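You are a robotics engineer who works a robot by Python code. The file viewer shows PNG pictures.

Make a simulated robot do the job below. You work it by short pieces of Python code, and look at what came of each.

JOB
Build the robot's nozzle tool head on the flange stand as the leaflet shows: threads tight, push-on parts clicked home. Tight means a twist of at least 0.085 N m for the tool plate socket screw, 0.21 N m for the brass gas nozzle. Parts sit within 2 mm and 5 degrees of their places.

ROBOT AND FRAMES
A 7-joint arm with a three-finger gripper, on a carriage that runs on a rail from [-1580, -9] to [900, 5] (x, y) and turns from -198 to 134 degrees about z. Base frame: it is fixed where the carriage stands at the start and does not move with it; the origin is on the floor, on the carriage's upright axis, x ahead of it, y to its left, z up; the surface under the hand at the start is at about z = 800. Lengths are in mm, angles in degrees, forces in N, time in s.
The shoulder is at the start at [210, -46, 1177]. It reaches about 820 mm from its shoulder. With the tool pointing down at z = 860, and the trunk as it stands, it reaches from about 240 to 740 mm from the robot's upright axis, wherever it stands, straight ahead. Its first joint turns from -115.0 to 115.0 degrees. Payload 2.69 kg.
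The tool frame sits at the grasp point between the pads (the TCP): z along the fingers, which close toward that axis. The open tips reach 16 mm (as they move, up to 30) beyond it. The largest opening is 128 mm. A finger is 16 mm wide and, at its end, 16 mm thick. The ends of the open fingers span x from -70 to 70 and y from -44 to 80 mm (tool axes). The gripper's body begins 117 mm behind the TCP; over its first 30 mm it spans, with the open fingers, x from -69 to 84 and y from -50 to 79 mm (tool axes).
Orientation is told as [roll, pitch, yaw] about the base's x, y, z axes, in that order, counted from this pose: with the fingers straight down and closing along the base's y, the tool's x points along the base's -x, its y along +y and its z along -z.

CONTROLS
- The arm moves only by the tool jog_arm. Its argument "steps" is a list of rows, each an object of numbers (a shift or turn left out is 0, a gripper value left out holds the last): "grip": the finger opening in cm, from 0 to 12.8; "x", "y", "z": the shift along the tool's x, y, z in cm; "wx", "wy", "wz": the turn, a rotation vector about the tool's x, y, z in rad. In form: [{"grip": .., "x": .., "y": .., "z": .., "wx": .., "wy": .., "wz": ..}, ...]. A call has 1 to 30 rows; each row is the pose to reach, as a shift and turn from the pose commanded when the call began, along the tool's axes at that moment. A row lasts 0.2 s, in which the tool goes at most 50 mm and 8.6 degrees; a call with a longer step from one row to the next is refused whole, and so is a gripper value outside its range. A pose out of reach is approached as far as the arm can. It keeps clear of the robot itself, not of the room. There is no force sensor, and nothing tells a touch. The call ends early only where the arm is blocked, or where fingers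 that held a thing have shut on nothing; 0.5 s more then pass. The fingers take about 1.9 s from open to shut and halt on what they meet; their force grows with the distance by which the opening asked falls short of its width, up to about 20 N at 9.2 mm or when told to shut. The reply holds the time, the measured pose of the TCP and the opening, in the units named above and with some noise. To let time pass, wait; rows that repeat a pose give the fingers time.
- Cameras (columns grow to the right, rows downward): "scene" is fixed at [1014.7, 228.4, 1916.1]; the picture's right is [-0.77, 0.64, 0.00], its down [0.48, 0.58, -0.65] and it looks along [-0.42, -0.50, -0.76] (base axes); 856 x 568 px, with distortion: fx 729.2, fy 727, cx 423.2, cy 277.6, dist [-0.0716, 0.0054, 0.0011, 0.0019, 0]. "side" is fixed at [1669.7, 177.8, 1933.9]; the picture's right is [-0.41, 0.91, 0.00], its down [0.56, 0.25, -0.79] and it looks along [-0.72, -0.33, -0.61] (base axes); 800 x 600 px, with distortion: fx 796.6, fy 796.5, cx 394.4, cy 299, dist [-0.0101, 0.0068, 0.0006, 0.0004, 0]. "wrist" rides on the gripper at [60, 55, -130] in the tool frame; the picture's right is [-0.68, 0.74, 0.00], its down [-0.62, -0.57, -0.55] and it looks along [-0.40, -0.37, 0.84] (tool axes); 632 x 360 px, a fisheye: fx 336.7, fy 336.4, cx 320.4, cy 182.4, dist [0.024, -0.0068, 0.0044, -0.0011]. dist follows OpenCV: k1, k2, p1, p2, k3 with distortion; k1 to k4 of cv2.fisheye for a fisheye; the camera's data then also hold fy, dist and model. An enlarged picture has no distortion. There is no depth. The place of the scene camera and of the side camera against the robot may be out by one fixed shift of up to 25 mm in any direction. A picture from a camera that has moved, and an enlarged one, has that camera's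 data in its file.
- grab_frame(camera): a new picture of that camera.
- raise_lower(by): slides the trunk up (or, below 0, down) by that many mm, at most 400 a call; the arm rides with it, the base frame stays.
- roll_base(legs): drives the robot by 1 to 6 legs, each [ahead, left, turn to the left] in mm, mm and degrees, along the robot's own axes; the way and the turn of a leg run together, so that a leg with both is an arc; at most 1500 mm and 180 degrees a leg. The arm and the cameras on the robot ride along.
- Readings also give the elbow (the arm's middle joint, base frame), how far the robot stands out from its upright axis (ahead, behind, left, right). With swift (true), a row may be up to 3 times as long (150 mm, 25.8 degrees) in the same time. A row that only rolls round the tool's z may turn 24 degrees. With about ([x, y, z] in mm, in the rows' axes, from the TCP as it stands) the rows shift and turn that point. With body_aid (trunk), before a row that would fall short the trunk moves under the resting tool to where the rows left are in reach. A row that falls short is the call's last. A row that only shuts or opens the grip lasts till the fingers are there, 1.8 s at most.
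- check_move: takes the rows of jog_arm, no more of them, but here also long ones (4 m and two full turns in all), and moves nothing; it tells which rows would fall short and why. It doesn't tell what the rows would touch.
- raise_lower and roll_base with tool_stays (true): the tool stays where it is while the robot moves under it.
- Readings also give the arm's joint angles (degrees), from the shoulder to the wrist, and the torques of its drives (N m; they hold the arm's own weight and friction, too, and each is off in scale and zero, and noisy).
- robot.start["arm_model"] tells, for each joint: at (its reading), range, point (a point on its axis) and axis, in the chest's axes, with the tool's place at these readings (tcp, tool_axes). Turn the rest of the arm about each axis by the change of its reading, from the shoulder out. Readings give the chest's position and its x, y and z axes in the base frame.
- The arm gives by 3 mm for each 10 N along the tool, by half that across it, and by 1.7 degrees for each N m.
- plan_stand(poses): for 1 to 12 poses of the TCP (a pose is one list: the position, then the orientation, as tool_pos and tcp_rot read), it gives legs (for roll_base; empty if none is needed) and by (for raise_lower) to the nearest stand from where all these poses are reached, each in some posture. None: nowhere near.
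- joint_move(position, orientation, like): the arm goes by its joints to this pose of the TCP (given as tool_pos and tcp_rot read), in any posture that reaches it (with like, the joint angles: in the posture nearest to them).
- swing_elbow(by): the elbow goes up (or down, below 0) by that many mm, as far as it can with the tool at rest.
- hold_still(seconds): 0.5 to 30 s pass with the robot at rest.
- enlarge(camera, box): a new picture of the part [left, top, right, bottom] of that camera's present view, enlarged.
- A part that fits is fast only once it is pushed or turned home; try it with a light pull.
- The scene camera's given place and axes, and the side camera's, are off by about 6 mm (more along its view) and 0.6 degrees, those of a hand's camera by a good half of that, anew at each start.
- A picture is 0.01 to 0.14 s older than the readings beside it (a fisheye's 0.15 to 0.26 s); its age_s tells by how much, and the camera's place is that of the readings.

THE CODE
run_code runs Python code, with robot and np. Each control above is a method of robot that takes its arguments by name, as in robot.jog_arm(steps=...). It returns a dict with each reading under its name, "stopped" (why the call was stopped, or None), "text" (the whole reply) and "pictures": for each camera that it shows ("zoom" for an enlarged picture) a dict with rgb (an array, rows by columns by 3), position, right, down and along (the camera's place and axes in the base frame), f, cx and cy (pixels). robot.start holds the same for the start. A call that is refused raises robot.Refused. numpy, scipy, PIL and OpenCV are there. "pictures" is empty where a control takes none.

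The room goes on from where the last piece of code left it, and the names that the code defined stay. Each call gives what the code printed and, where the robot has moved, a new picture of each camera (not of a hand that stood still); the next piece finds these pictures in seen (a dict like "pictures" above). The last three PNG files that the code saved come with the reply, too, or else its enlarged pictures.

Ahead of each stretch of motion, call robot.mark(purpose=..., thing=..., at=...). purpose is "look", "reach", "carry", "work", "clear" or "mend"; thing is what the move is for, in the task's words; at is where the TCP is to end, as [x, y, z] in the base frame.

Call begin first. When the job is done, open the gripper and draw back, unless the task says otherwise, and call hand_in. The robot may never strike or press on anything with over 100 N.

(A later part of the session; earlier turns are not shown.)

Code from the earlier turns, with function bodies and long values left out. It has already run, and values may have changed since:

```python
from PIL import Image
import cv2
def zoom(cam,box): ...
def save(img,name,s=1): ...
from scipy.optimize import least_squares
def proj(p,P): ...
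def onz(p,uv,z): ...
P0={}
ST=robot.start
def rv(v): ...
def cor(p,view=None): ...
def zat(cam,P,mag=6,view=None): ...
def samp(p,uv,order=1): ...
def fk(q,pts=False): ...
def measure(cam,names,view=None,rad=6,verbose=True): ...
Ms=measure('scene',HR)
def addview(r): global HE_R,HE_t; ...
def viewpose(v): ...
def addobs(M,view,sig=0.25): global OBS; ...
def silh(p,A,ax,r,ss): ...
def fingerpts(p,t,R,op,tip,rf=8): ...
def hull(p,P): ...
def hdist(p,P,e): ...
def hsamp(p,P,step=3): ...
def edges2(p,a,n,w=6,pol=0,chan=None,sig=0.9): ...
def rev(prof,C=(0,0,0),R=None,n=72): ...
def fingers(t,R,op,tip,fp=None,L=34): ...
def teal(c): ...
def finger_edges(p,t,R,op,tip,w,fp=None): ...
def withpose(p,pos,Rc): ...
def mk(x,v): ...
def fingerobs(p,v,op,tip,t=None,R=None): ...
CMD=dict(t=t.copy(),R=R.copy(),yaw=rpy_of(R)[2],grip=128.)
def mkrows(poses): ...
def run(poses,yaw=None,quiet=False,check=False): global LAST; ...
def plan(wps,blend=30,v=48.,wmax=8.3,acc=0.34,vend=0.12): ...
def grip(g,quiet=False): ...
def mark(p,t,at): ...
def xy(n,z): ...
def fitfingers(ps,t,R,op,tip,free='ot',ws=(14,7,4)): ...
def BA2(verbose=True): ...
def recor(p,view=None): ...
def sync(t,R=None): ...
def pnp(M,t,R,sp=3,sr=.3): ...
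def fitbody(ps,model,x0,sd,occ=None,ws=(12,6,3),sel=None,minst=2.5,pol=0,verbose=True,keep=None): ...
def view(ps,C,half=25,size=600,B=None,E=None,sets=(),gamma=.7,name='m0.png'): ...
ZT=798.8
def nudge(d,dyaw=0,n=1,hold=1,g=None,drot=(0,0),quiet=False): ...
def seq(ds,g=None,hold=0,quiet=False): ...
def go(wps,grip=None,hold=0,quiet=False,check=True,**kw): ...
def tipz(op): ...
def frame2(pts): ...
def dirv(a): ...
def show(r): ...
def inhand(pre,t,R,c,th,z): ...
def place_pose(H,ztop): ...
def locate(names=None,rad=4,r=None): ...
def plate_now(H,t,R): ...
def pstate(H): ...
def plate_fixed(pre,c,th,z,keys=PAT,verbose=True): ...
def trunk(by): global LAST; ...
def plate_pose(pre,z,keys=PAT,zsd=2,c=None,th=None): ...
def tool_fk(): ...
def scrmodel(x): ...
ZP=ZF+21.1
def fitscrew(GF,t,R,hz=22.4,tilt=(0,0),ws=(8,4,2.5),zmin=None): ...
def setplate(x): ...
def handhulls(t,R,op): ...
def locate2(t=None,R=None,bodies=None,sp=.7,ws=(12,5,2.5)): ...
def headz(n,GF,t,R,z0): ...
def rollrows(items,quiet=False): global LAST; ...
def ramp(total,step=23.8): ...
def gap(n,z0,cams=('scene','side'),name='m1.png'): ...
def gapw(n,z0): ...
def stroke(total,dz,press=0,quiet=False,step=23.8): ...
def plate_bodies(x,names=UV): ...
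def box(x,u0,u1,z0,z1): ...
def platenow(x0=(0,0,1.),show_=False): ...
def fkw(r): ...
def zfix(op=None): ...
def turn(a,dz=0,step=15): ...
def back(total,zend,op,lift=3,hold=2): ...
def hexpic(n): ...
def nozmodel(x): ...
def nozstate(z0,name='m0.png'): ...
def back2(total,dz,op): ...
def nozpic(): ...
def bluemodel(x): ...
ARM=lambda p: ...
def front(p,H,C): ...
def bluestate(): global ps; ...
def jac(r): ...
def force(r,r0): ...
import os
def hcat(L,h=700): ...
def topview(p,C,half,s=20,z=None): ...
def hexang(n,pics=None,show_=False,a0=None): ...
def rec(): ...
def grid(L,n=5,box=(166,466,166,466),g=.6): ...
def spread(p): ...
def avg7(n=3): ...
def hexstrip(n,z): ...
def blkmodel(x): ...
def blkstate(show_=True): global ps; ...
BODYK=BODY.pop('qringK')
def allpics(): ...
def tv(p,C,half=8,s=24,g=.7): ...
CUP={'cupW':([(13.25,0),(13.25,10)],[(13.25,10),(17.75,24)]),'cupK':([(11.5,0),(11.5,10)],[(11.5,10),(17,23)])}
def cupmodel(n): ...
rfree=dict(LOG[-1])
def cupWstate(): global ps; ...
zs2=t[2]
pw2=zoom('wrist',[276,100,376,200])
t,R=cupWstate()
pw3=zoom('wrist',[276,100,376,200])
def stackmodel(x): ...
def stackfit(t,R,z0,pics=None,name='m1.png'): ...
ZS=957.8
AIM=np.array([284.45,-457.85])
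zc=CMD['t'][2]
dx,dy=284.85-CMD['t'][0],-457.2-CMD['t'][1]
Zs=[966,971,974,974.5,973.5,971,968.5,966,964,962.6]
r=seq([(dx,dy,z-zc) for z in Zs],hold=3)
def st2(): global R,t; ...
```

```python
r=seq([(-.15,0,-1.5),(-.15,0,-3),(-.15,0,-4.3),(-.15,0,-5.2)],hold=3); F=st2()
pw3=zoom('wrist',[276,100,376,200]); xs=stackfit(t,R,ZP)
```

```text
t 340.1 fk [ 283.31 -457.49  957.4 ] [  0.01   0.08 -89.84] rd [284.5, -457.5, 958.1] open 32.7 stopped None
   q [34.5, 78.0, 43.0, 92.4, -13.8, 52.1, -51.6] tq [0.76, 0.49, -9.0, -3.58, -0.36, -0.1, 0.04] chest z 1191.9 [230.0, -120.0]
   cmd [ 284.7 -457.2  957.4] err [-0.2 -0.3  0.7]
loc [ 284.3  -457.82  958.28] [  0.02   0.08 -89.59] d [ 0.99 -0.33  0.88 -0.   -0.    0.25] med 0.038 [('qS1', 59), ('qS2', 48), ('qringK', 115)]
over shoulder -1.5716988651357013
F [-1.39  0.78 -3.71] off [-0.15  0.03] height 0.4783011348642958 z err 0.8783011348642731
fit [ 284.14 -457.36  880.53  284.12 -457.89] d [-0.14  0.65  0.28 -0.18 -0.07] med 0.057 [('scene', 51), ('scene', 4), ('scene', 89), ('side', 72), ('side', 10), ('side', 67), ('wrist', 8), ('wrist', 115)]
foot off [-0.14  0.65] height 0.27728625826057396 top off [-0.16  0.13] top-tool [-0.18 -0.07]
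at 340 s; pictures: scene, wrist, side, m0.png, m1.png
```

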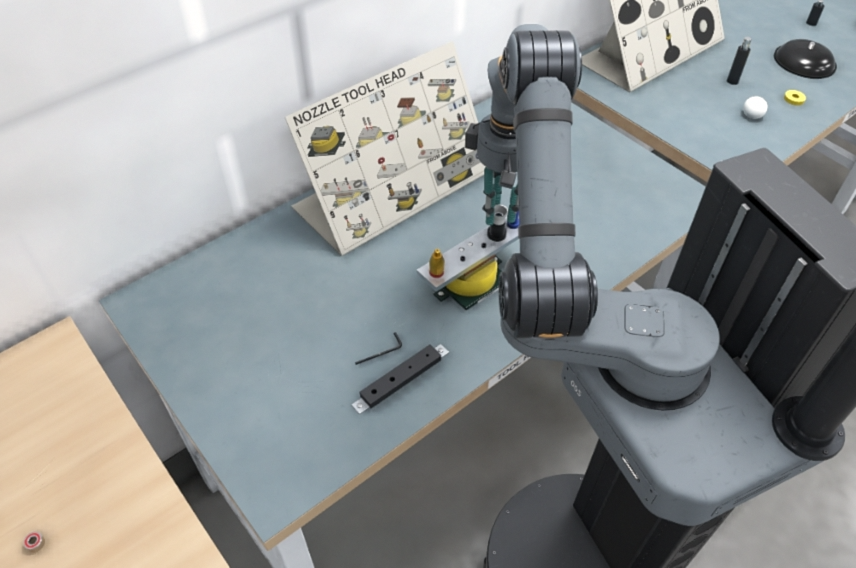

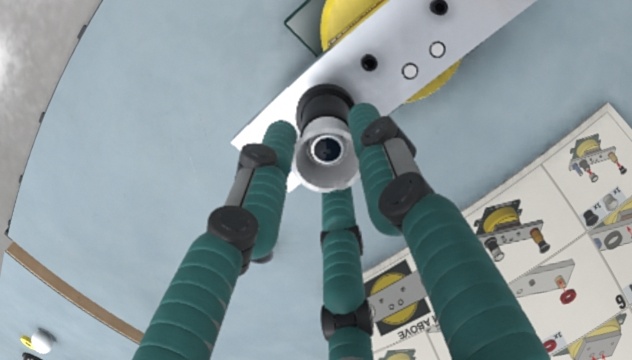

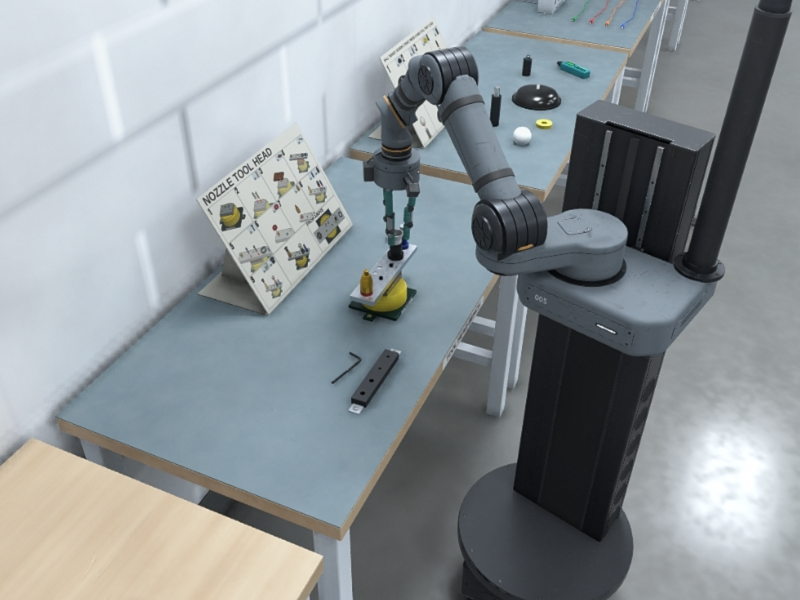

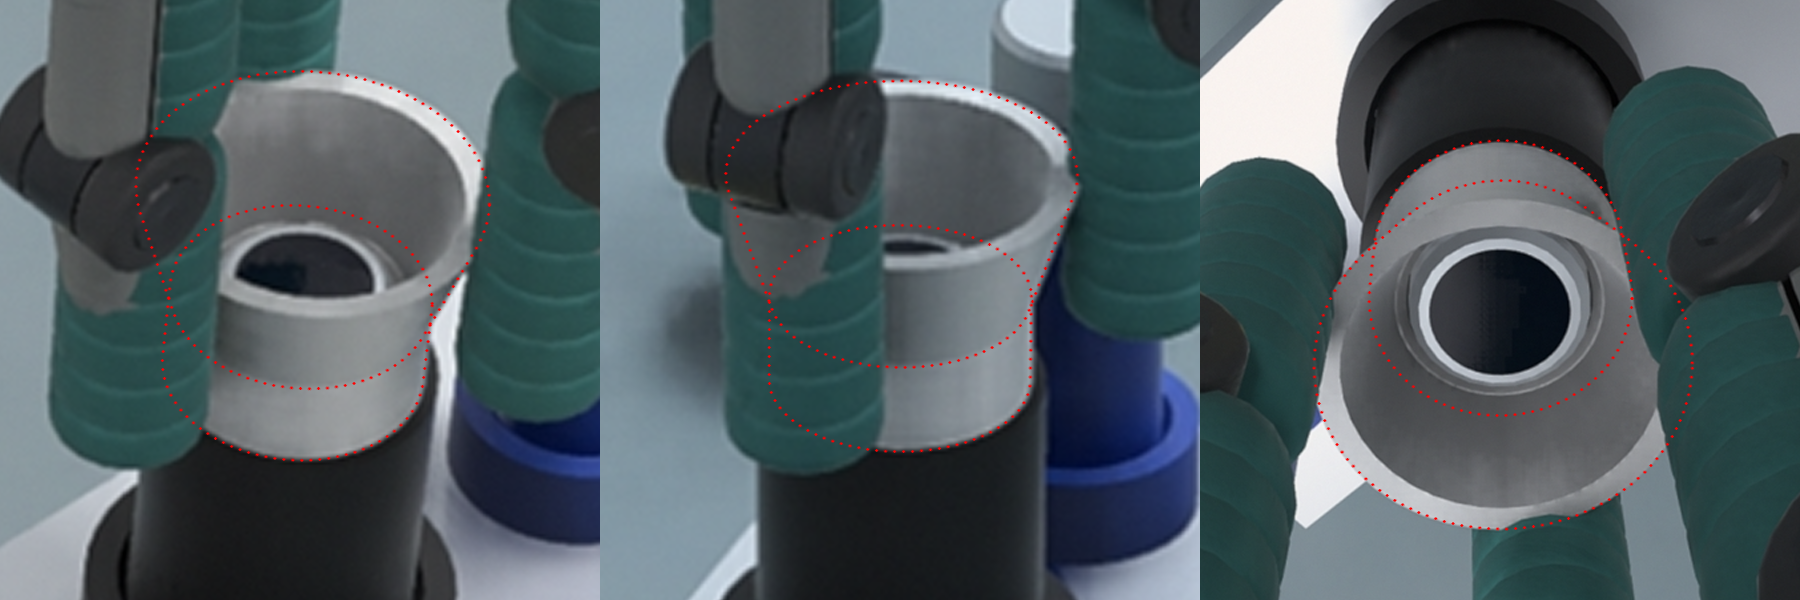

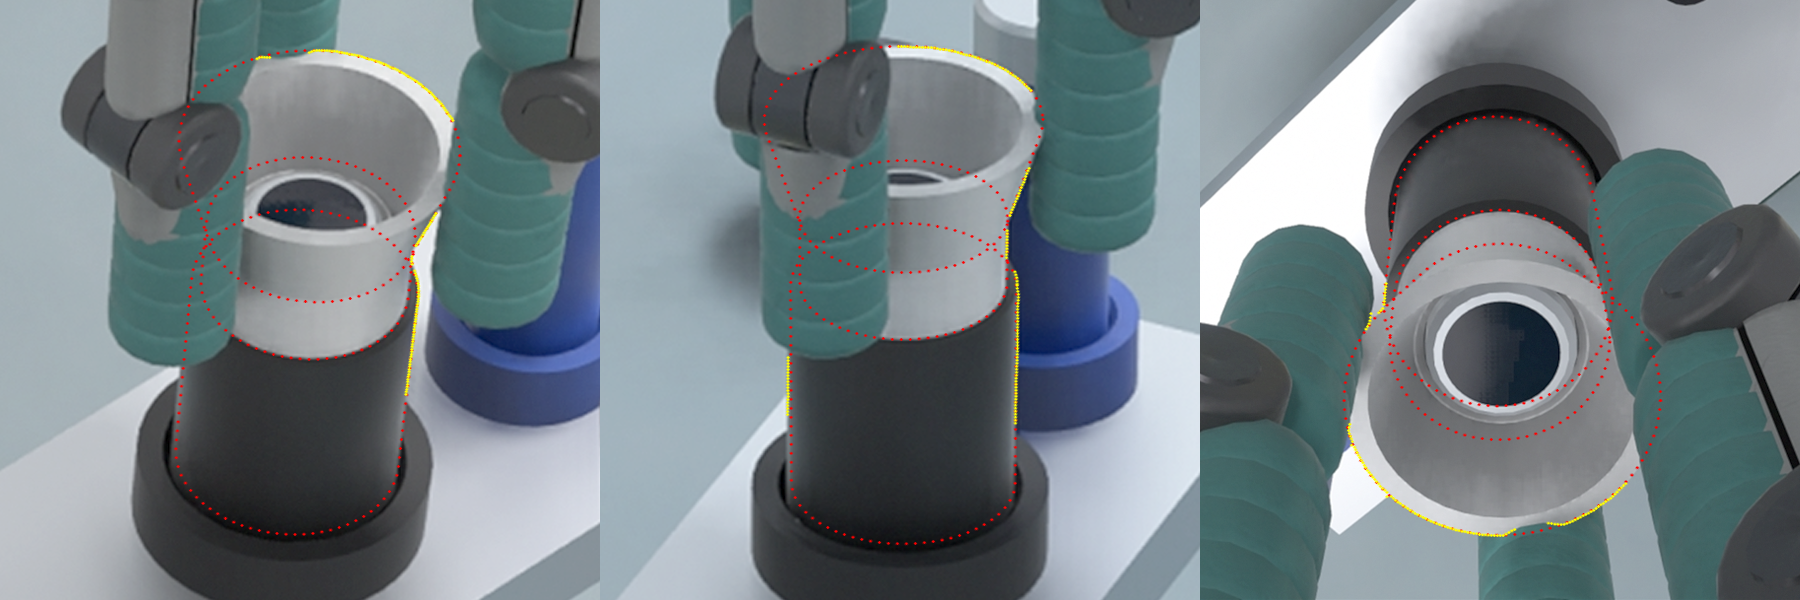

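```python
ZS=t[2]
r=seq([(.3,-.15,1.5),(.35,-.2,2.7),(.35,-.2,3.4)],hold=3); F=st2()
```

```text
t 341.4 fk [ 284.73 -458.5   959.18] [ -0.26   0.34 -89.8 ] rd [285.1, -458.8, 959.6] open 32.7 stopped None
   q [34.4, 77.6, 42.8, 92.2, -14.5, 52.6, -50.9] tq [-0.77, -0.52, -10.48, -4.42, 0.63, 0.16, 0.02] chest z 1191.9 [230.0, -120.0]
   cmd [ 285.05 -457.4   960.8 ] err [ 0.05 -1.4  -1.2 ]
loc [ 285.14 -458.43  959.7 ] [ -0.26   0.35 -89.63] d [ 0.41  0.07  0.52  0.   -0.    0.18] med 0.036 [('qS1', 59), ('qS2', 49), ('qringK', 116)]
over shoulder -0.15160486911069881
F [ 1.86 -1.71  0.07] off [ 0.69 -0.58] height 1.4200939960250025 z err -1.1016048691107017
at 341 s; pictures: scene, wrist, side, m0.png
```

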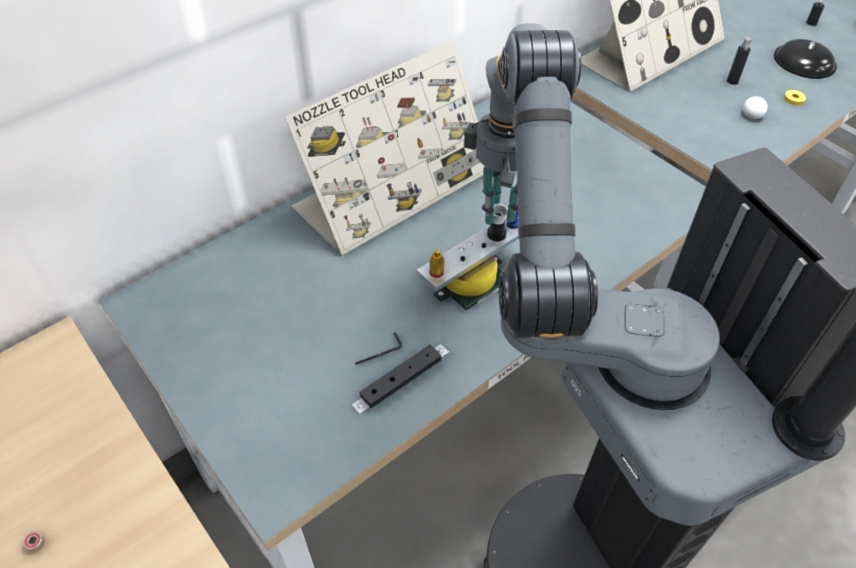

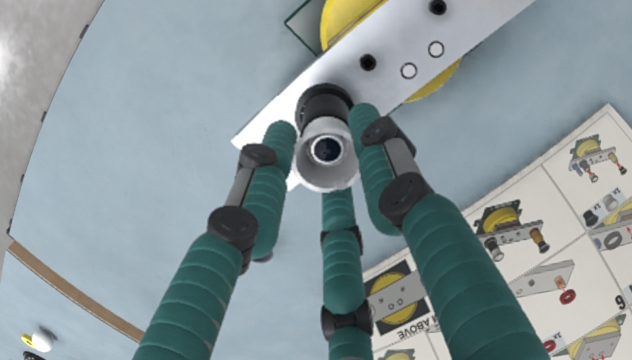

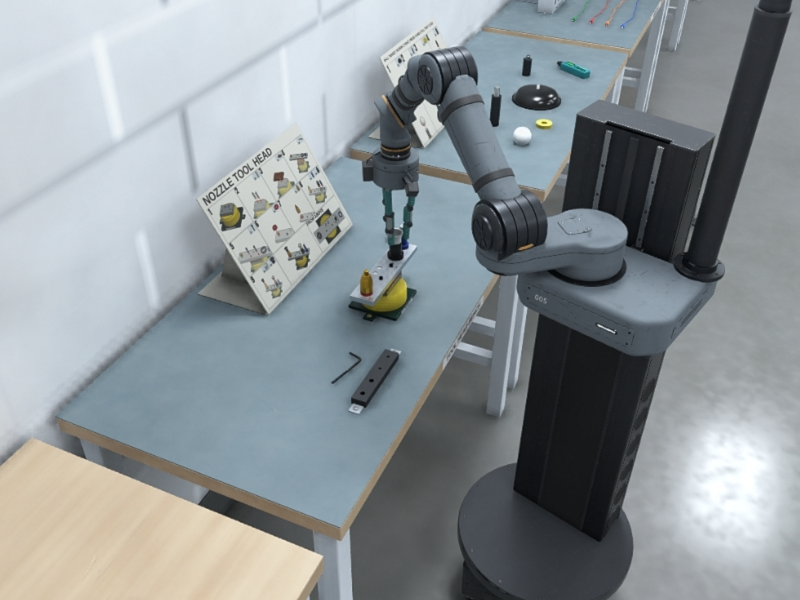

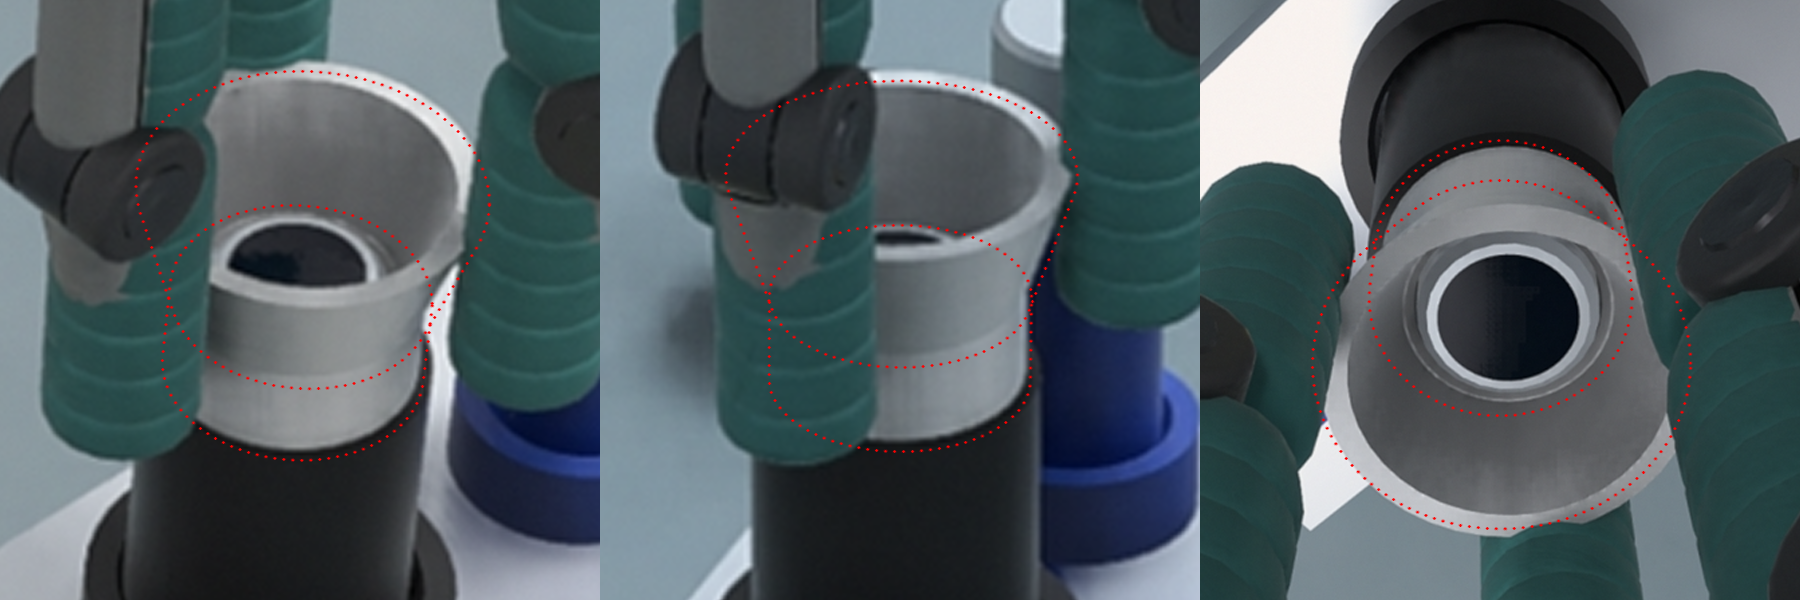

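```python
fs=sorted([f for f in os.listdir('pics') if f.endswith('.png')],key=lambda f:int(f.split('_')[0]) if f.split('_')[0].isdigit() else -1)
print(len(fs),fs[:5],fs[-12:])
im=Image.open('pics/'+[f for f in fs if 'zoom' in f][-1]); print({k:str(v)[:400] for k,v in im.info.items()})
```

```text
2465 ['000_scene.png', '000_wrist.png', '000_side.png', '001_scene.png', '001_side.png'] ['2476_zoom.png', '2477_wrist.png', '2478_wrist.png', '2479_wrist.png', '2480_wrist.png', '2481_zoom.png', '2482_zoom.png', '2483_wrist.png', '2484_zoom.png', '2485_side.png', '2485_wrist.png', '2485_scene.png']
{}
at 341 s; pictures: none, as the robot has not moved
```

```python
ZF_=[(int(f.split('_')[0]),Image.open('pics/'+f).size,f) for f in fs if 'zoom' in f]
def sheet(L,name,n=8,w=230):
    I=[]
    for i,s,f in L:
        a=cv2.resize(np.array(Image.open('pics/'+f).convert('RGB')),(w,int(w*2/3)),interpolation=cv2.INTER_AREA); cv2.putText(a,str(i),(2,16),0,.6,(255,0,0),2); I.append(a)
    while len(I)%n: I.append(I[0]*0)
    save(np.vstack([np.hstack(I[i:i+n]) for i in range(0,len(I),n)]),name)
L=[z_ for z_ in ZF_ if z_[1][0]>850 and z_[0]>1640]; print(len(L)); sheet(L,'m0.png')
```

```text
73
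at 341 s; pictures: m0.png
```

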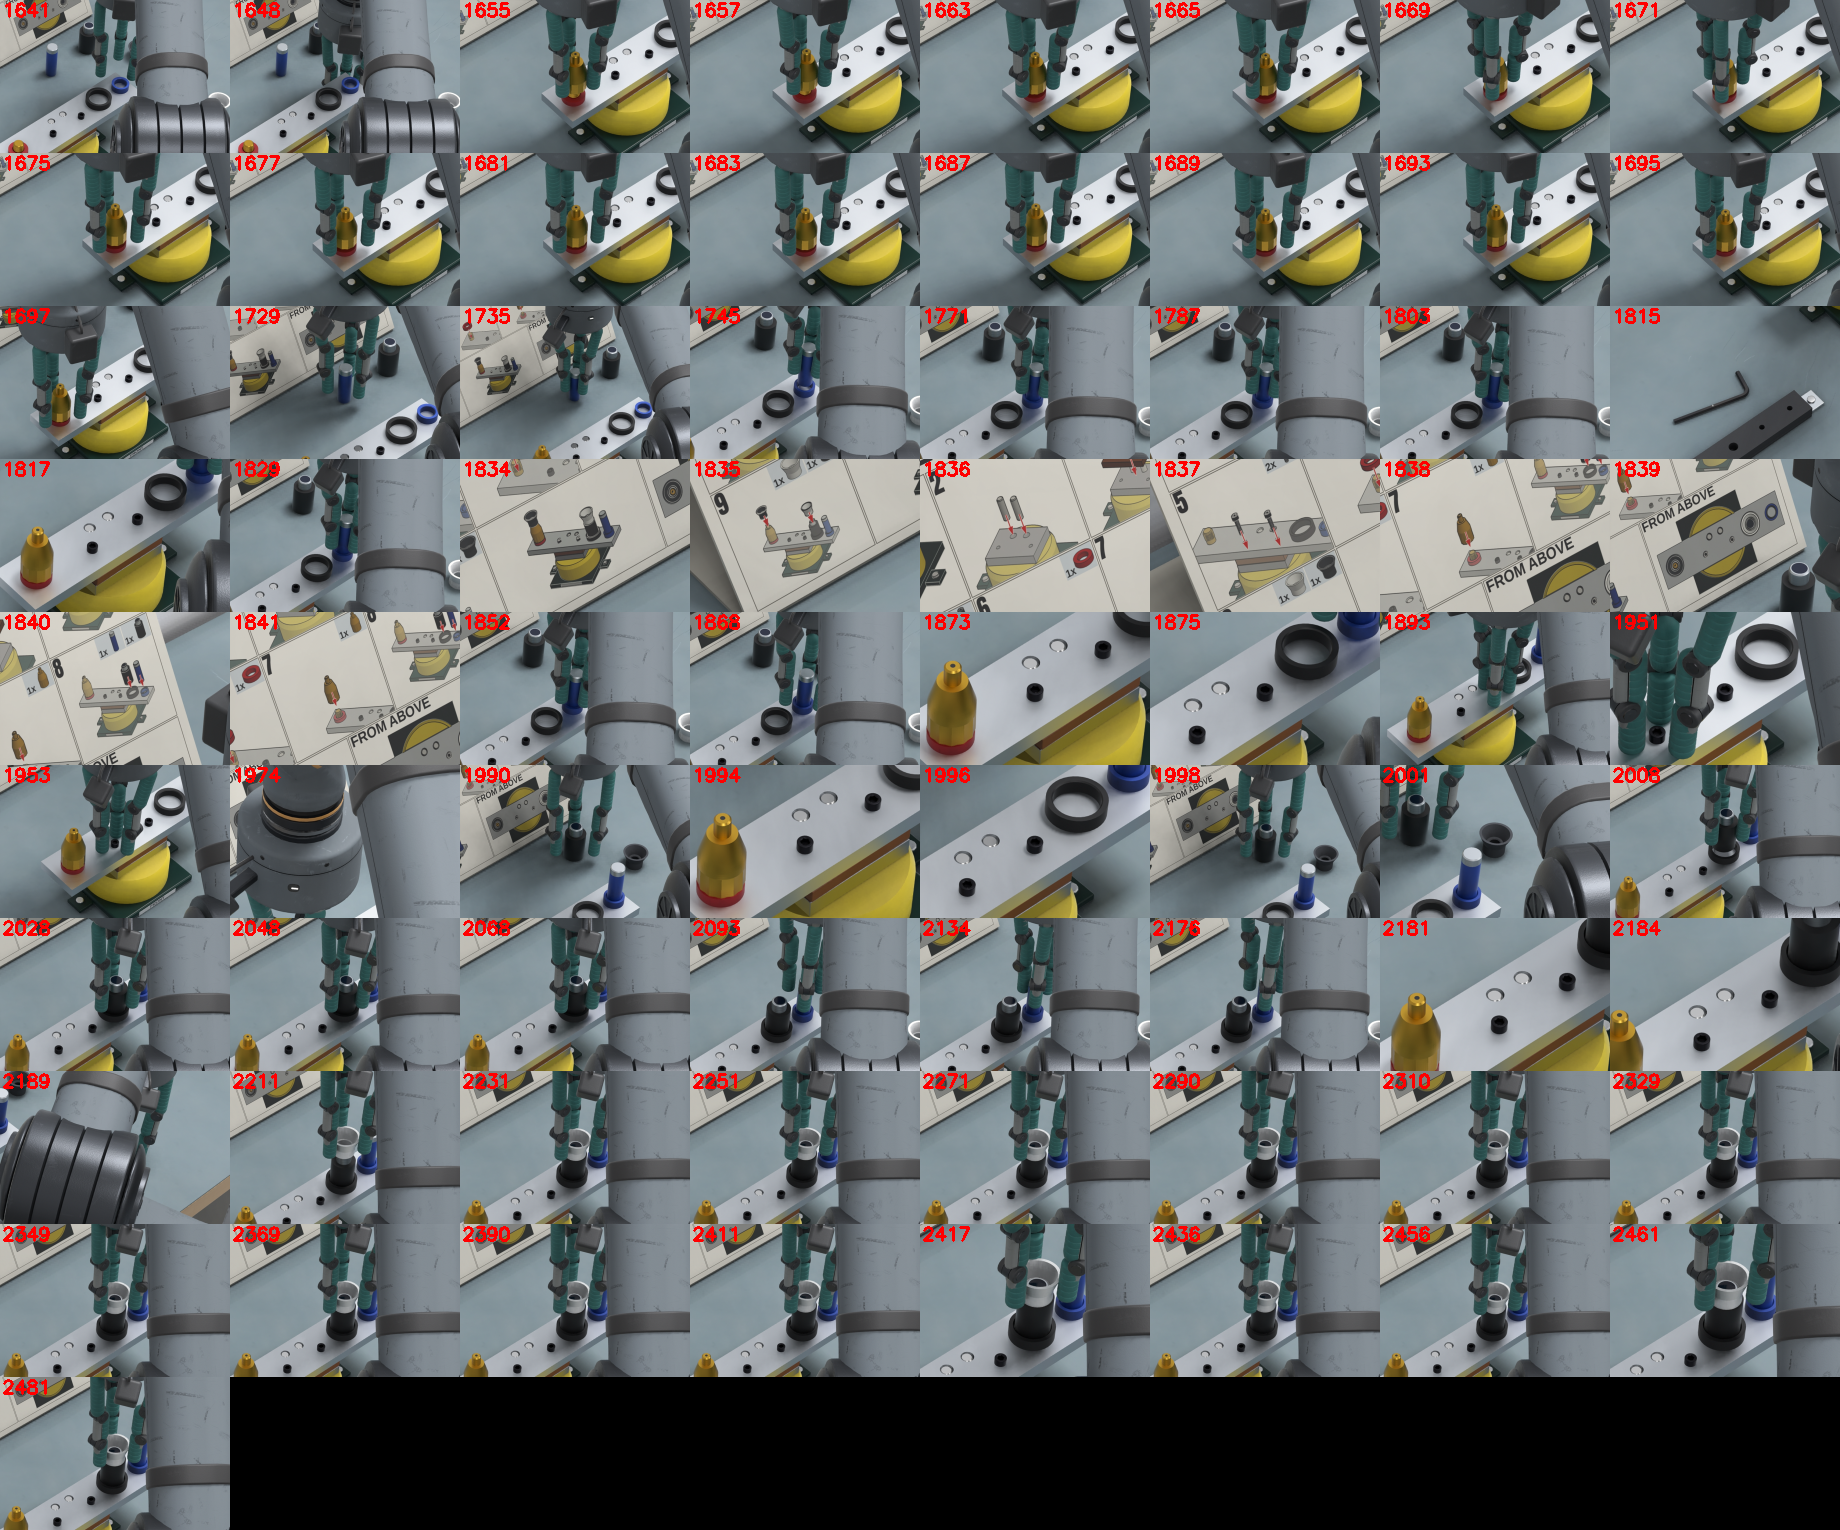

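```python
TPL={}
def old(i,C,mag=6):
    key=(tuple(np.round(C,2)),mag)
    if key not in TPL: TPL[key]=[zat(c,C,mag,'now') for c in ('scene','side')]
    out=[]
    for k,q in enumerate(TPL[key]):
        q=dict(q); a=np.array(Image.open('pics/%d_zoom.png'%(i+k)).convert('RGB')); assert a.shape==q['rgb'].shape; q['rgb']=a; out.append(q)
    return out
def fitdisc(pp,C0,r,pol,arc=(-70,70),far=True,w=4):
    x=np.array(C0,float)
    for ww in (w*2,w,3):
        E=[]
        for p in pp:
            d=x[:2]-p['position'][:2]; a0=np.arctan2(d[1],d[0])+(0 if far else np.pi); A=a0+np.radians(np.linspace(*arc,50))
            u=np.c_[np.cos(A),np.sin(A),0*A]; a=proj(p,x+r*u); n=proj(p,x+(r+.1)*u)-a; tg=np.gradient(a,axis=0); nn=np.c_[tg[:,1],-tg[:,0]]; nn/=np.linalg.norm(nn,axis=1)[:,None]; nn*=np.sign((nn*n).sum(1))[:,None]
            e,st=edges2(p,a,nn,ww,pol); ok=(st>max(6,.45*np.percentile(st,80)))&~teal(samp(p,e+2*nn))&~teal(samp(p,e-2*nn)); E.append((p,e[ok]))
        s=least_squares(lambda d:np.concatenate([np.linalg.norm(onz(p,e,C0[2]+d[2])[:,:2]-C0[:2]-d[:2],axis=1)-r for p,e in E if len(e)]+[d*.05]),x-C0,loss='cauchy',f_scale=.08,jac='3-point'); x=C0+s.x
    return x-C0,np.median(abs(s.fun)),[len(e) for p,e in E]
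CL=xy('qringK',ZP+52.3)+[0.1,.2,0]
for i,C,lab in [(2028,xy('qringK',908),'1N'),(2048,xy('qringK',908),'10N'),(2068,xy('qringK',908),'pull6N'),(2093,xy('qringB',915),'free'),(2134,xy('qringB',915),'free'),(2176,xy('qringB',915),'free')]+[(i,xy('qringK',930),l) for i,l in [(2231,'cup 2N'),(2251,'up1.3'),(2271,'5N'),(2310,'3N'),(2349,'12N'),(2456,'3.7N centred')]]:
    print(i,lab,*fitdisc(old(i,C),CL,6.7,1,arc=(-80,80)))
CB=xy('qringB',ZP+50)+[0.1,.2,0]
for i,C,lab in [(1771,912,'5N'),(1787,912,'15N'),(1803,912,'18N'),(1852,912,'2N'),(1868,912,'released')]:
    print(i,lab,*fitdisc(old(i,xy('qringB',C)),CB,8.9,-1,far=False,arc=(-40,40)))
```

```text
2028 1N [-0.19 -0.04  0.24] 0.05342079133870925 [50, 28]
2048 10N [-0.21 -0.06  0.22] 0.057839184989834536 [50, 28]
2068 pull6N [-0.24 -0.13  0.2 ] 0.059075434444048724 [50, 28]
2093 free [-1.43 -1.02 -0.81] 0.1322934883877922 [50, 34]
2134 free [0.43 0.56 1.16] 0.050270094465282966 [50, 26]
2176 free [-0.67 -0.39 -0.  ] 0.08170678468142789 [50, 24]
2231 cup 2N [-1.59 -0.33 -0.32] 0.056373263030437215 [50, 16]
2251 up1.3 [-1.49 -0.27  0.98] 0.06395620843083716 [50, 19]
2271 5N [-0.65 -0.42 -0.16] 0.05618627168375667 [50, 19]
2310 3N [-0.63 -0.46 -0.17] 0.061417841627018355 [50, 17]
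2349 12N [-0.64 -0.48 -0.17] 0.06711438633471545 [50, 18]
2456 3.7N centred [-0.68 -0.44 -0.2 ] 0.05156991781326381 [50, 17]
1771 5N [-0.15 -0.04  0.13] 0.03270105466022777 [38, 38]
1787 15N [-0.12 -0.01  0.16] 0.03543912492469836 [47, 40]
1803 18N [-0.14 -0.11  0.13] 0.020114981225030526 [47, 40]
1852 2N [-0.17 -0.05  0.12] 0.032029907299468974 [38, 40]
1868 released [-0.13 -0.02  0.17] 0.025056163962962508 [47, 50]
at 341 s; pictures: 2491_zoom.png, 2492_zoom.png, 2493_zoom.png
```

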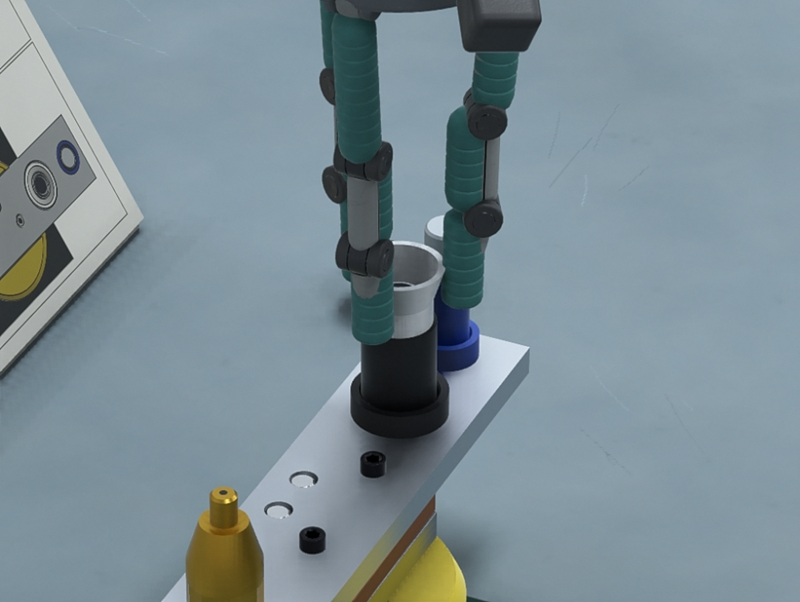

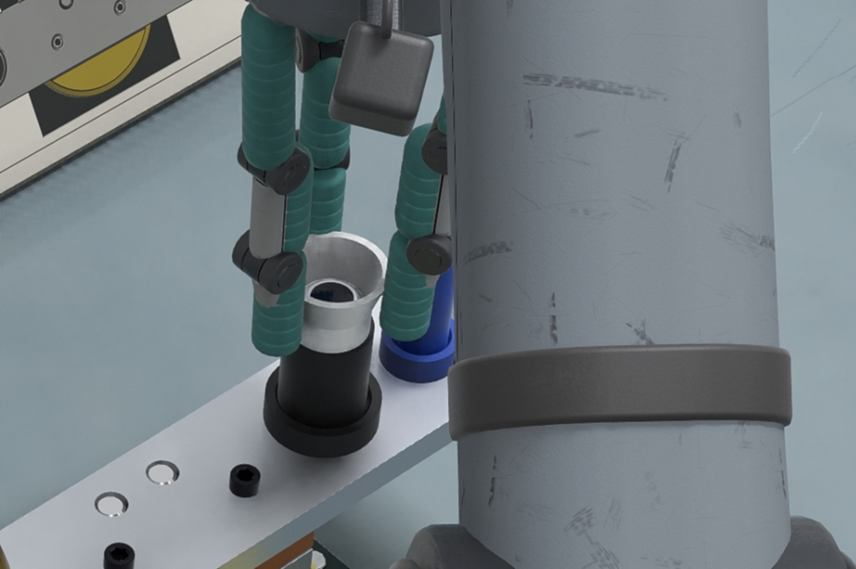

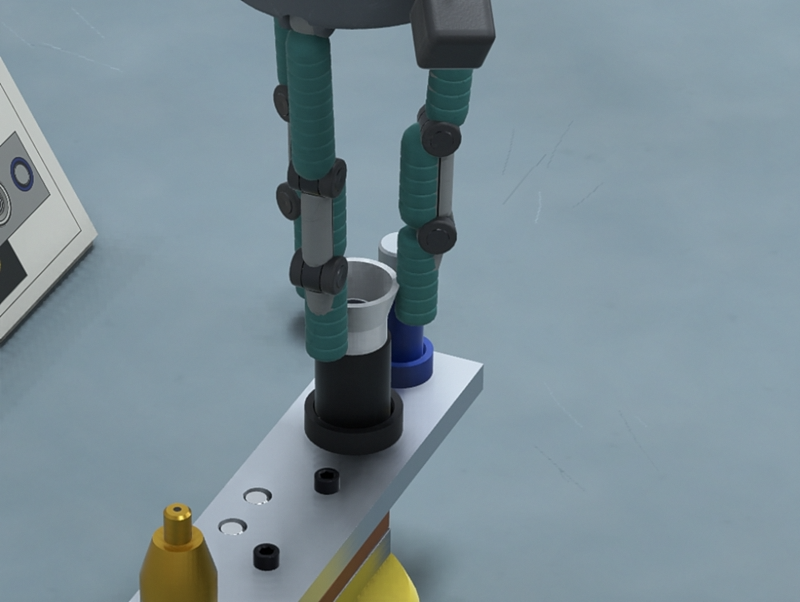

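```python
L=[z_ for z_ in ZF_ if z_[1][0]>850 and 100<z_[0]<1000]; print(len(L)); sheet(L[:80],'m0.png'); 
if len(L)>80: sheet(L[80:160],'m1.png')
```

```text
40
at 341 s; pictures: m0.png
```

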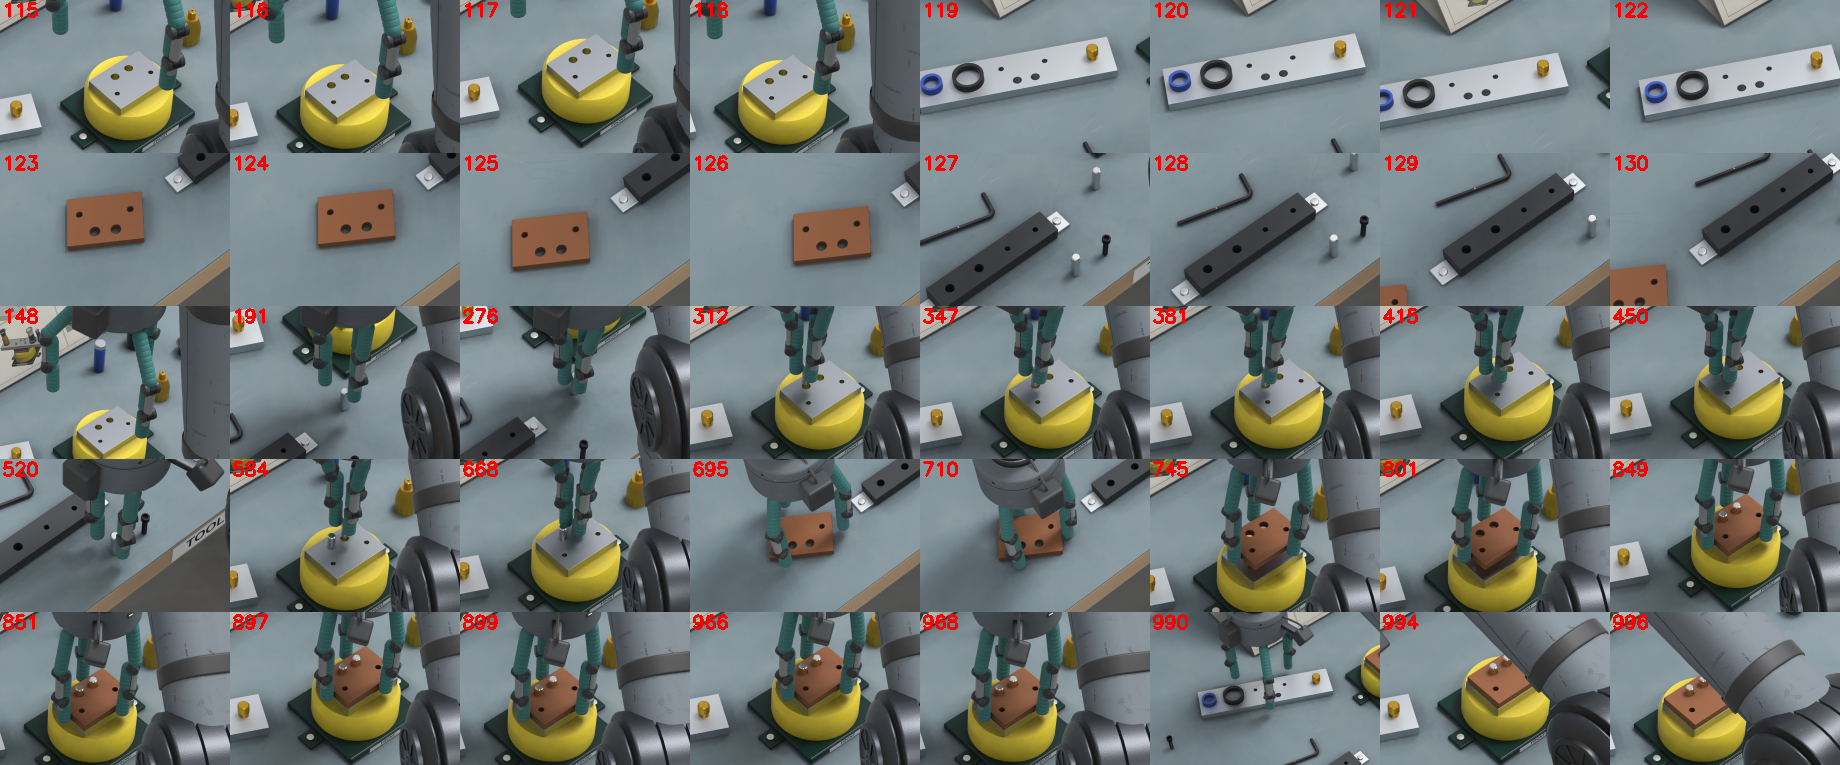

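```python
REF=recor(Ms['H1'][0])
def g8(a): 
    g=cv2.cvtColor(a,cv2.COLOR_RGB2GRAY).astype(np.float32); g=np.log(g+20); return cv2.GaussianBlur(g,(0,0),1)-cv2.GaussianBlur(g,(0,0),4)
GR=g8(REF['rgb'])
# static patches: corners of the stand's base and its tab
PATCH=[(225,355,290,415),(295,425,400,510),(400,470,500,540),(500,420,600,510)]
def reg(i):
    a=np.array(Image.open('pics/%d_zoom.png'%i).convert('RGB')); G=g8(a); S=[];D=[];Q=[]
    for x0,y0,x1,y1 in PATCH:
        m=cv2.matchTemplate(G,GR[y0:y1,x0:x1],cv2.TM_CCOEFF_NORMED); yy,xx=np.unravel_index(m.argmax(),m.shape)
        if m.max()<.8 or not(0<yy<m.shape[0]-1 and 0<xx<m.shape[1]-1): continue
        sx=(m[yy,xx-1]-m[yy,xx+1])/2/(m[yy,xx-1]-2*m[yy,xx]+m[yy,xx+1]); sy=(m[yy-1,xx]-m[yy+1,xx])/2/(m[yy-1,xx]-2*m[yy,xx]+m[yy+1,xx])
        D.append([xx+sx-x0,yy+sy-y0]); Q.append(m.max())
    if not D: return None,None
    D=np.array(D); q=dict(REF); q['rgb']=a; d=np.median(D,0); q['cx']+=d[0]; q['cy']+=d[1]; return q,D
def disc1(p,C0,r,pol,w=3):
    x=np.array(C0,float)
    for ww in (6,4,3):
        A=np.linspace(0,2*np.pi,60,endpoint=False); u=np.c_[np.cos(A),np.sin(A),0*A]; a=proj(p,x+r*u); n=proj(p,x+(r+.1)*u)-a; n/=np.linalg.norm(n,axis=1)[:,None]
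        e,st=edges2(p,a,n,ww,pol); ok=st>6; Q=onz(p,e[ok],C0[2])[:,:2]
        s=least_squares(lambda d:np.linalg.norm(Q-C0[:2]-d[:2],axis=1)-r-d[2],[*(x-C0)[:2],0],loss='cauchy',f_scale=.08); x[:2]=C0[:2]+s.x[:2]
    return np.r_[s.x,np.median(abs(s.fun)),ok.sum()]
ims=[]
later=[z_[0] for z_ in ZF_ if z_[1][0]>850 and 1000<z_[0]<1700]
for i in [584,849,851,897,899,966,968,994,996]+later[:10]+later[-12:-10]:
    q,D=reg(i)
    if q is None: print(i,'no reg'); continue
    try: print(i,len(D),D.std(0),[disc1(q,xy(n,879.15),4,-1) for n in('H1','H2')])
    except Exception as ex: print(i,'err')
    a=topview(q,(xy('H1',879.15)+xy('H2',879.15))/2,19,9)[90:250].copy(); cv2.putText(a,str(i),(2,16),0,.6,(255,0,0),2); ims.append(a)
while len(ims)%5: ims.append(ims[0]*0)
save(np.vstack([np.hstack(ims[i:i+5]) for i in range(0,len(ims),5)]),'m0.png')
a=REF['rgb'].copy()
for x0,y0,x1,y1 in PATCH: cv2.rectangle(a,(x0,y0),(x1,y1),(255,0,0),1)
save(a,'m1.png')
```

```text
numpy/_core/fromnumeric.py:3860: RuntimeWarning: Mean of empty slice.
  return _methods._mean(a, axis=axis, dtype=dtype,
numpy/_core/_methods.py:144: RuntimeWarning: invalid value encountered in scalar divide
  ret = ret.dtype.type(ret / rcount)
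584 3 [0.04 0.14] [array([ 0.95,  1.06,  0.68,  0.04, 26.  ]), array([ 0.,  0.,  0., nan,  0.])]
849 4 [0.58 0.36] [array([ 0.79,  1.05,  1.01,  0.05, 25.  ]), array([-0.05,  0.18,  0.02,  0.02, 47.  ])]
851 3 [0.45 0.35] [array([ 0.83,  1.12,  0.85,  0.03, 18.  ]), array([-0.1 , -0.02,  0.03,  0.03, 46.  ])]
897 4 [0.66 0.19] [array([ 0.93,  0.43,  0.77,  0.03, 11.  ]), array([-0.18, -0.44,  0.02,  0.02, 43.  ])]
899 3 [0.46 0.52] [array([ 1.41,  0.63,  0.8 ,  0.05, 18.  ]), array([ 0.33, -0.19,  0.01,  0.02, 46.  ])]
966 4 [0.06 0.2 ] [array([ 0.85,  0.76,  0.66,  0.03, 16.  ]), array([-0.32, -0.28,  0.01,  0.03, 46.  ])]
968 3 [0.13 0.15] [array([ 0.58,  0.44,  1.03,  0.02, 14.  ]), array([-0.29, -0.27, -0.  ,  0.02, 43.  ])]
994 4 [0.08 0.11] [array([-0.3 , -0.07,  0.03,  0.03, 53.  ]), array([-0.47, -0.14,  0.18,  0.02, 26.  ])]
996 3 [0.15 0.03] [array([-0.28, -0.08,  0.03,  0.03, 51.  ]), array([-0.41, -0.17,  0.11,  0.01, 25.  ])]
1034 no reg
1038 no reg
1040 no reg
1042 3 [0.14 0.09] [array([ 0.,  0.,  0., nan,  0.]), array([ 0.81, -3.14, -0.26,  0.  ,  1.  ])]
1044 no reg
1063 no reg
1065 no reg
1067 3 [0.08 0.07] [array([22433.94, 34618.68,     0.  ,      nan,     0.  ]), array([ 0.22,  1.03, -0.29,  0.04, 17.  ])]
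1069 no reg
1095 2 [0.68 0.41] [array([14750.89, 23220.36,     0.  ,      nan,     0.  ]), array([ 0.93,  1.26, -0.17,  0.08, 12.  ])]
1665 2 [0.23 0.08] [array([-0.12, -0.15, -0.01,  0.03, 56.  ]), array([-0.24, -0.29,  0.  ,  0.03, 54.  ])]
1669 2 [0.83 0.04] [array([-0.16, -0.01, -0.03,  0.07, 55.  ]), array([-0.27, -0.17,  0.01,  0.04, 55.  ])]
at 341 s; pictures: m0.png, m1.png
```

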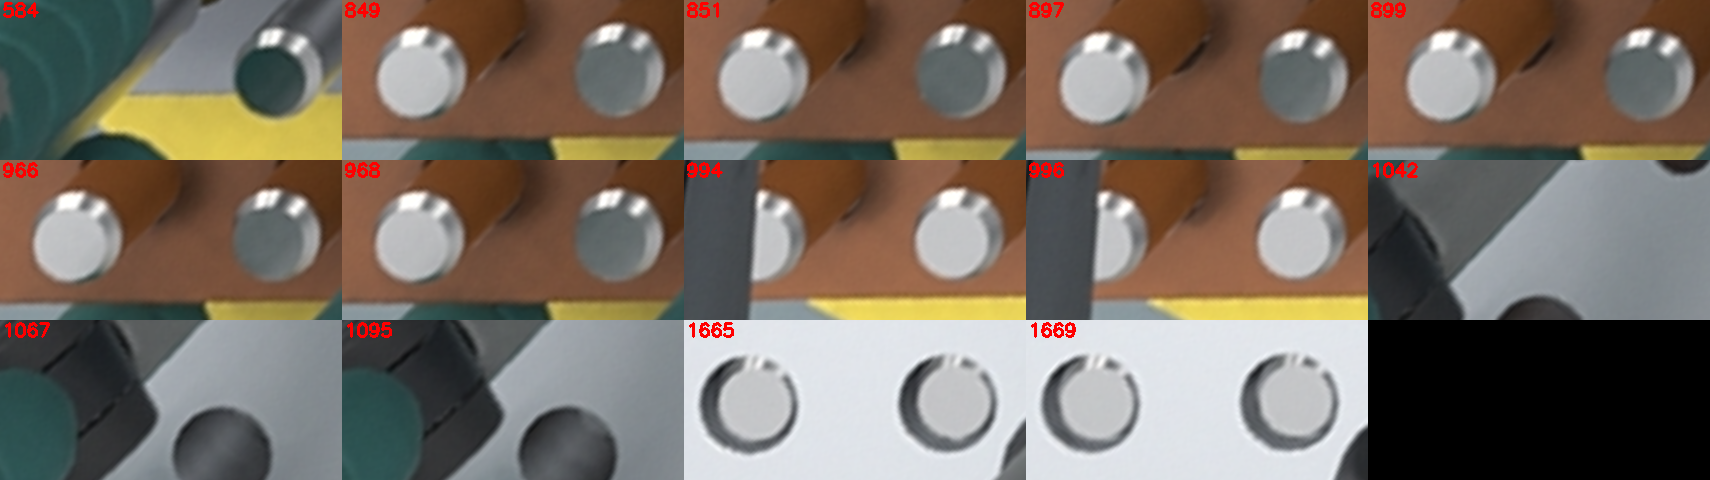

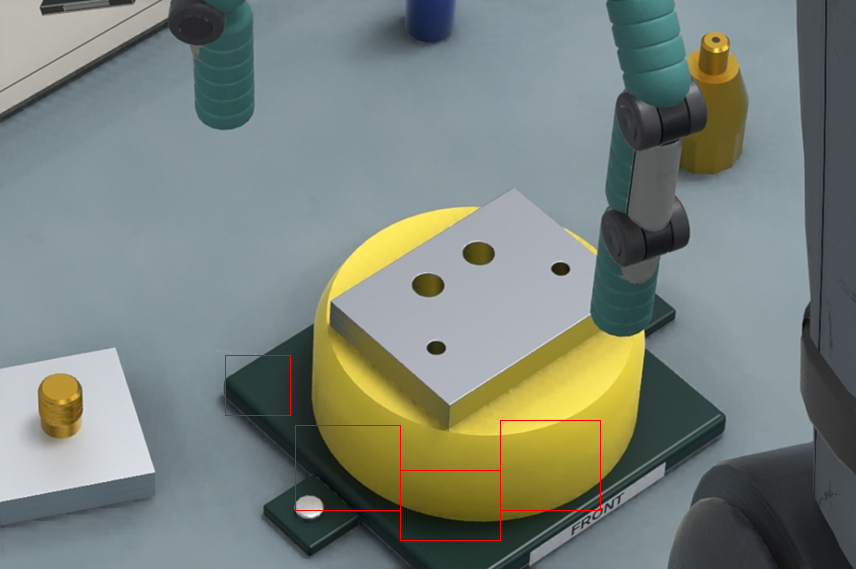

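```python
def subpix(m):
    yy,xx=np.unravel_index(m.argmax(),m.shape)
    if not(0<yy<m.shape[0]-1 and 0<xx<m.shape[1]-1): return None
    return np.array([xx+(m[yy,xx-1]-m[yy,xx+1])/2/(m[yy,xx-1]-2*m[yy,xx]+m[yy,xx+1]),yy+(m[yy-1,xx]-m[yy+1,xx])/2/(m[yy-1,xx]-2*m[yy,xx]+m[yy+1,xx])])
uvref=proj(cor(ST['pictures']['scene']),P0['H1'])[0]
BOLT=onz(REF,np.array([[309.,507]]),ZT+8)[0]
def reg2(i):
    q,D=reg(i); c=uvref-np.median(D,0)/6; w,h=856/6,568/6
    z=cor(zoom('scene',[c[0]-w/2,c[1]-h/2,c[0]+w/2,c[1]+h/2])); b=proj(z,BOLT)[0].astype(int)
    G,Gz=g8(q['rgb']),g8(z['rgb']); x0,y0,x1,y1=b[0]-50,b[1]-32,b[0]+30,min(b[1]+30,555)
    m=cv2.matchTemplate(G[y0-9:y1+9,x0-9:x1+9],Gz[y0:y1,x0:x1],cv2.TM_CCOEFF_NORMED); d=subpix(m)-9
    z['rgb']=q['rgb']; z['cx']+=d[0]; z['cy']+=d[1]; return z,d,m.max()
def disc2(p,C0,r=4):
    x=np.array(C0,float)
    for ww in (3,2,2):
        A=np.linspace(0,2*np.pi,60,endpoint=False); u=np.c_[np.cos(A),np.sin(A),0*A]; a=proj(p,x+r*u); n=proj(p,x+(r+.1)*u)-a; n/=np.linalg.norm(n,axis=1)[:,None]
        e,st=edges2(p,a,n,ww,-1 if samp(p,proj(p,x)).mean()>160 else 1); ok=st>5; Q=onz(p,e[ok],C0[2])[:,:2]
        s=least_squares(lambda d:np.r_[np.linalg.norm(Q-C0[:2]-d[:2],axis=1)-r,.05*d],(x-C0)[:2],loss='cauchy',f_scale=.08); x[:2]=C0[:2]+s.x[:2]
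    return np.r_[s.x,np.median(abs(s.fun)),ok.sum()]
for i in [584,849,851,897,899,966,968,994,996]+[j for j in later if j>1100]:
    try:
        q,d,sc=reg2(i)
        if sc>.85: 
            o=[disc2(q,xy(n,879.15)) for n in('H1','H2')]
            if i<1000 or max(o[0][3],o[1][3])>44: print(i,d,'%.2f'%sc,*o)
    except Exception as ex: pass
save(np.zeros((20,20,3)),'m0.png')
```

```text
584 [0.1  0.01] 0.93 [ 0.03 -0.03  0.08 59.  ] [-1.14 -0.17  0.1  11.  ]
849 [ 0.88 -0.23] 0.94 [ 0.21  0.54  0.06 24.  ] [ 0.31  0.23  0.01 52.  ]
851 [ 0.19 -0.13] 0.91 [-0.09  0.25  0.05 31.  ] [-0.07 -0.1   0.02 52.  ]
897 [0.39 0.14] 0.93 [-0.03 -0.42  0.06 26.  ] [-0.08 -0.48  0.02 52.  ]
899 [0.06 0.49] 0.91 [ 0.08 -0.34  0.06 29.  ] [ 0.1  -0.4   0.02 52.  ]
966 [ 0.24 -0.06] 0.94 [-0.28 -0.18  0.05 27.  ] [-0.31 -0.25  0.03 52.  ]
968 [ 0.06 -0.04] 0.94 [-0.21 -0.15  0.08 26.  ] [-0.26 -0.21  0.03 52.  ]
994 [ 0.29 -0.09] 0.91 [-0.3  -0.08  0.02 53.  ] [-0.35 -0.1   0.02  4.  ]
996 [ 0.1  -0.12] 0.91 [-0.24 -0.04  0.03 53.  ] [-0.23 -0.1   0.03  5.  ]
1316 [ 1.53 -0.63] 0.95 [-0.14 -0.04  0.03 58.  ] [-0.28 -0.21  0.04 58.  ]
1505 [1.32 0.12] 0.97 [ 0.01 -0.01  0.03 57.  ] [-0.08 -0.16  0.05 60.  ]
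1577 [0.54 0.58] 0.95 [-0.   -0.02  0.04 56.  ] [-0.09 -0.18  0.04 57.  ]
1617 [0.4  0.08] 0.97 [ 0.01 -0.    0.04 53.  ] [-0.08 -0.17  0.05 53.  ]
1655 [2.05 0.42] 0.96 [ 0.15  0.06  0.03 55.  ] [ 0.1  -0.1   0.03 54.  ]
1657 [0.23 0.15] 0.97 [ 0.02  0.01  0.04 56.  ] [-0.08 -0.14  0.03 55.  ]
1663 [0.31 0.07] 0.98 [-0.01 -0.05  0.02 55.  ] [-0.08 -0.21  0.03 54.  ]
1665 [0.22 0.15] 0.97 [ 0.02  0.01  0.03 56.  ] [-0.08 -0.14  0.03 55.  ]
1669 [0.7 0.1] 0.98 [ 0.05  0.    0.07 53.  ] [-0.04 -0.18  0.03 52.  ]
1671 [0.21 0.13] 0.97 [ 0.02  0.02  0.03 56.  ] [-0.09 -0.14  0.04 55.  ]
1675 [-0.79  0.08] 0.97 [ 0.02  0.04  0.03 55.  ] [-0.08 -0.12  0.03 54.  ]
1677 [0.2  0.14] 0.97 [ 0.04  0.03  0.03 56.  ] [-0.09 -0.14  0.03 55.  ]
1681 [0.32 0.09] 0.98 [ 0.02  0.04  0.06 55.  ] [-0.1  -0.13  0.04 51.  ]
1683 [0.21 0.13] 0.97 [ 0.05  0.02  0.04 56.  ] [-0.05 -0.13  0.02 55.  ]
1687 [-0.33 -0.45] 0.95 [-0.03  0.06  0.03 55.  ] [-0.11 -0.14  0.03 54.  ]
1689 [0.2  0.13] 0.97 [ 0.02  0.03  0.03 56.  ] [-0.05 -0.13  0.03 55.  ]
1693 [ 1.15 -0.42] 0.96 [-0.07  0.04  0.03 56.  ] [-0.09 -0.15  0.03 54.  ]
1695 [0.18 0.12] 0.98 [ 0.02  0.04  0.03 56.  ] [-0.06 -0.14  0.03 53.  ]
at 341 s; pictures: m0.png
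```

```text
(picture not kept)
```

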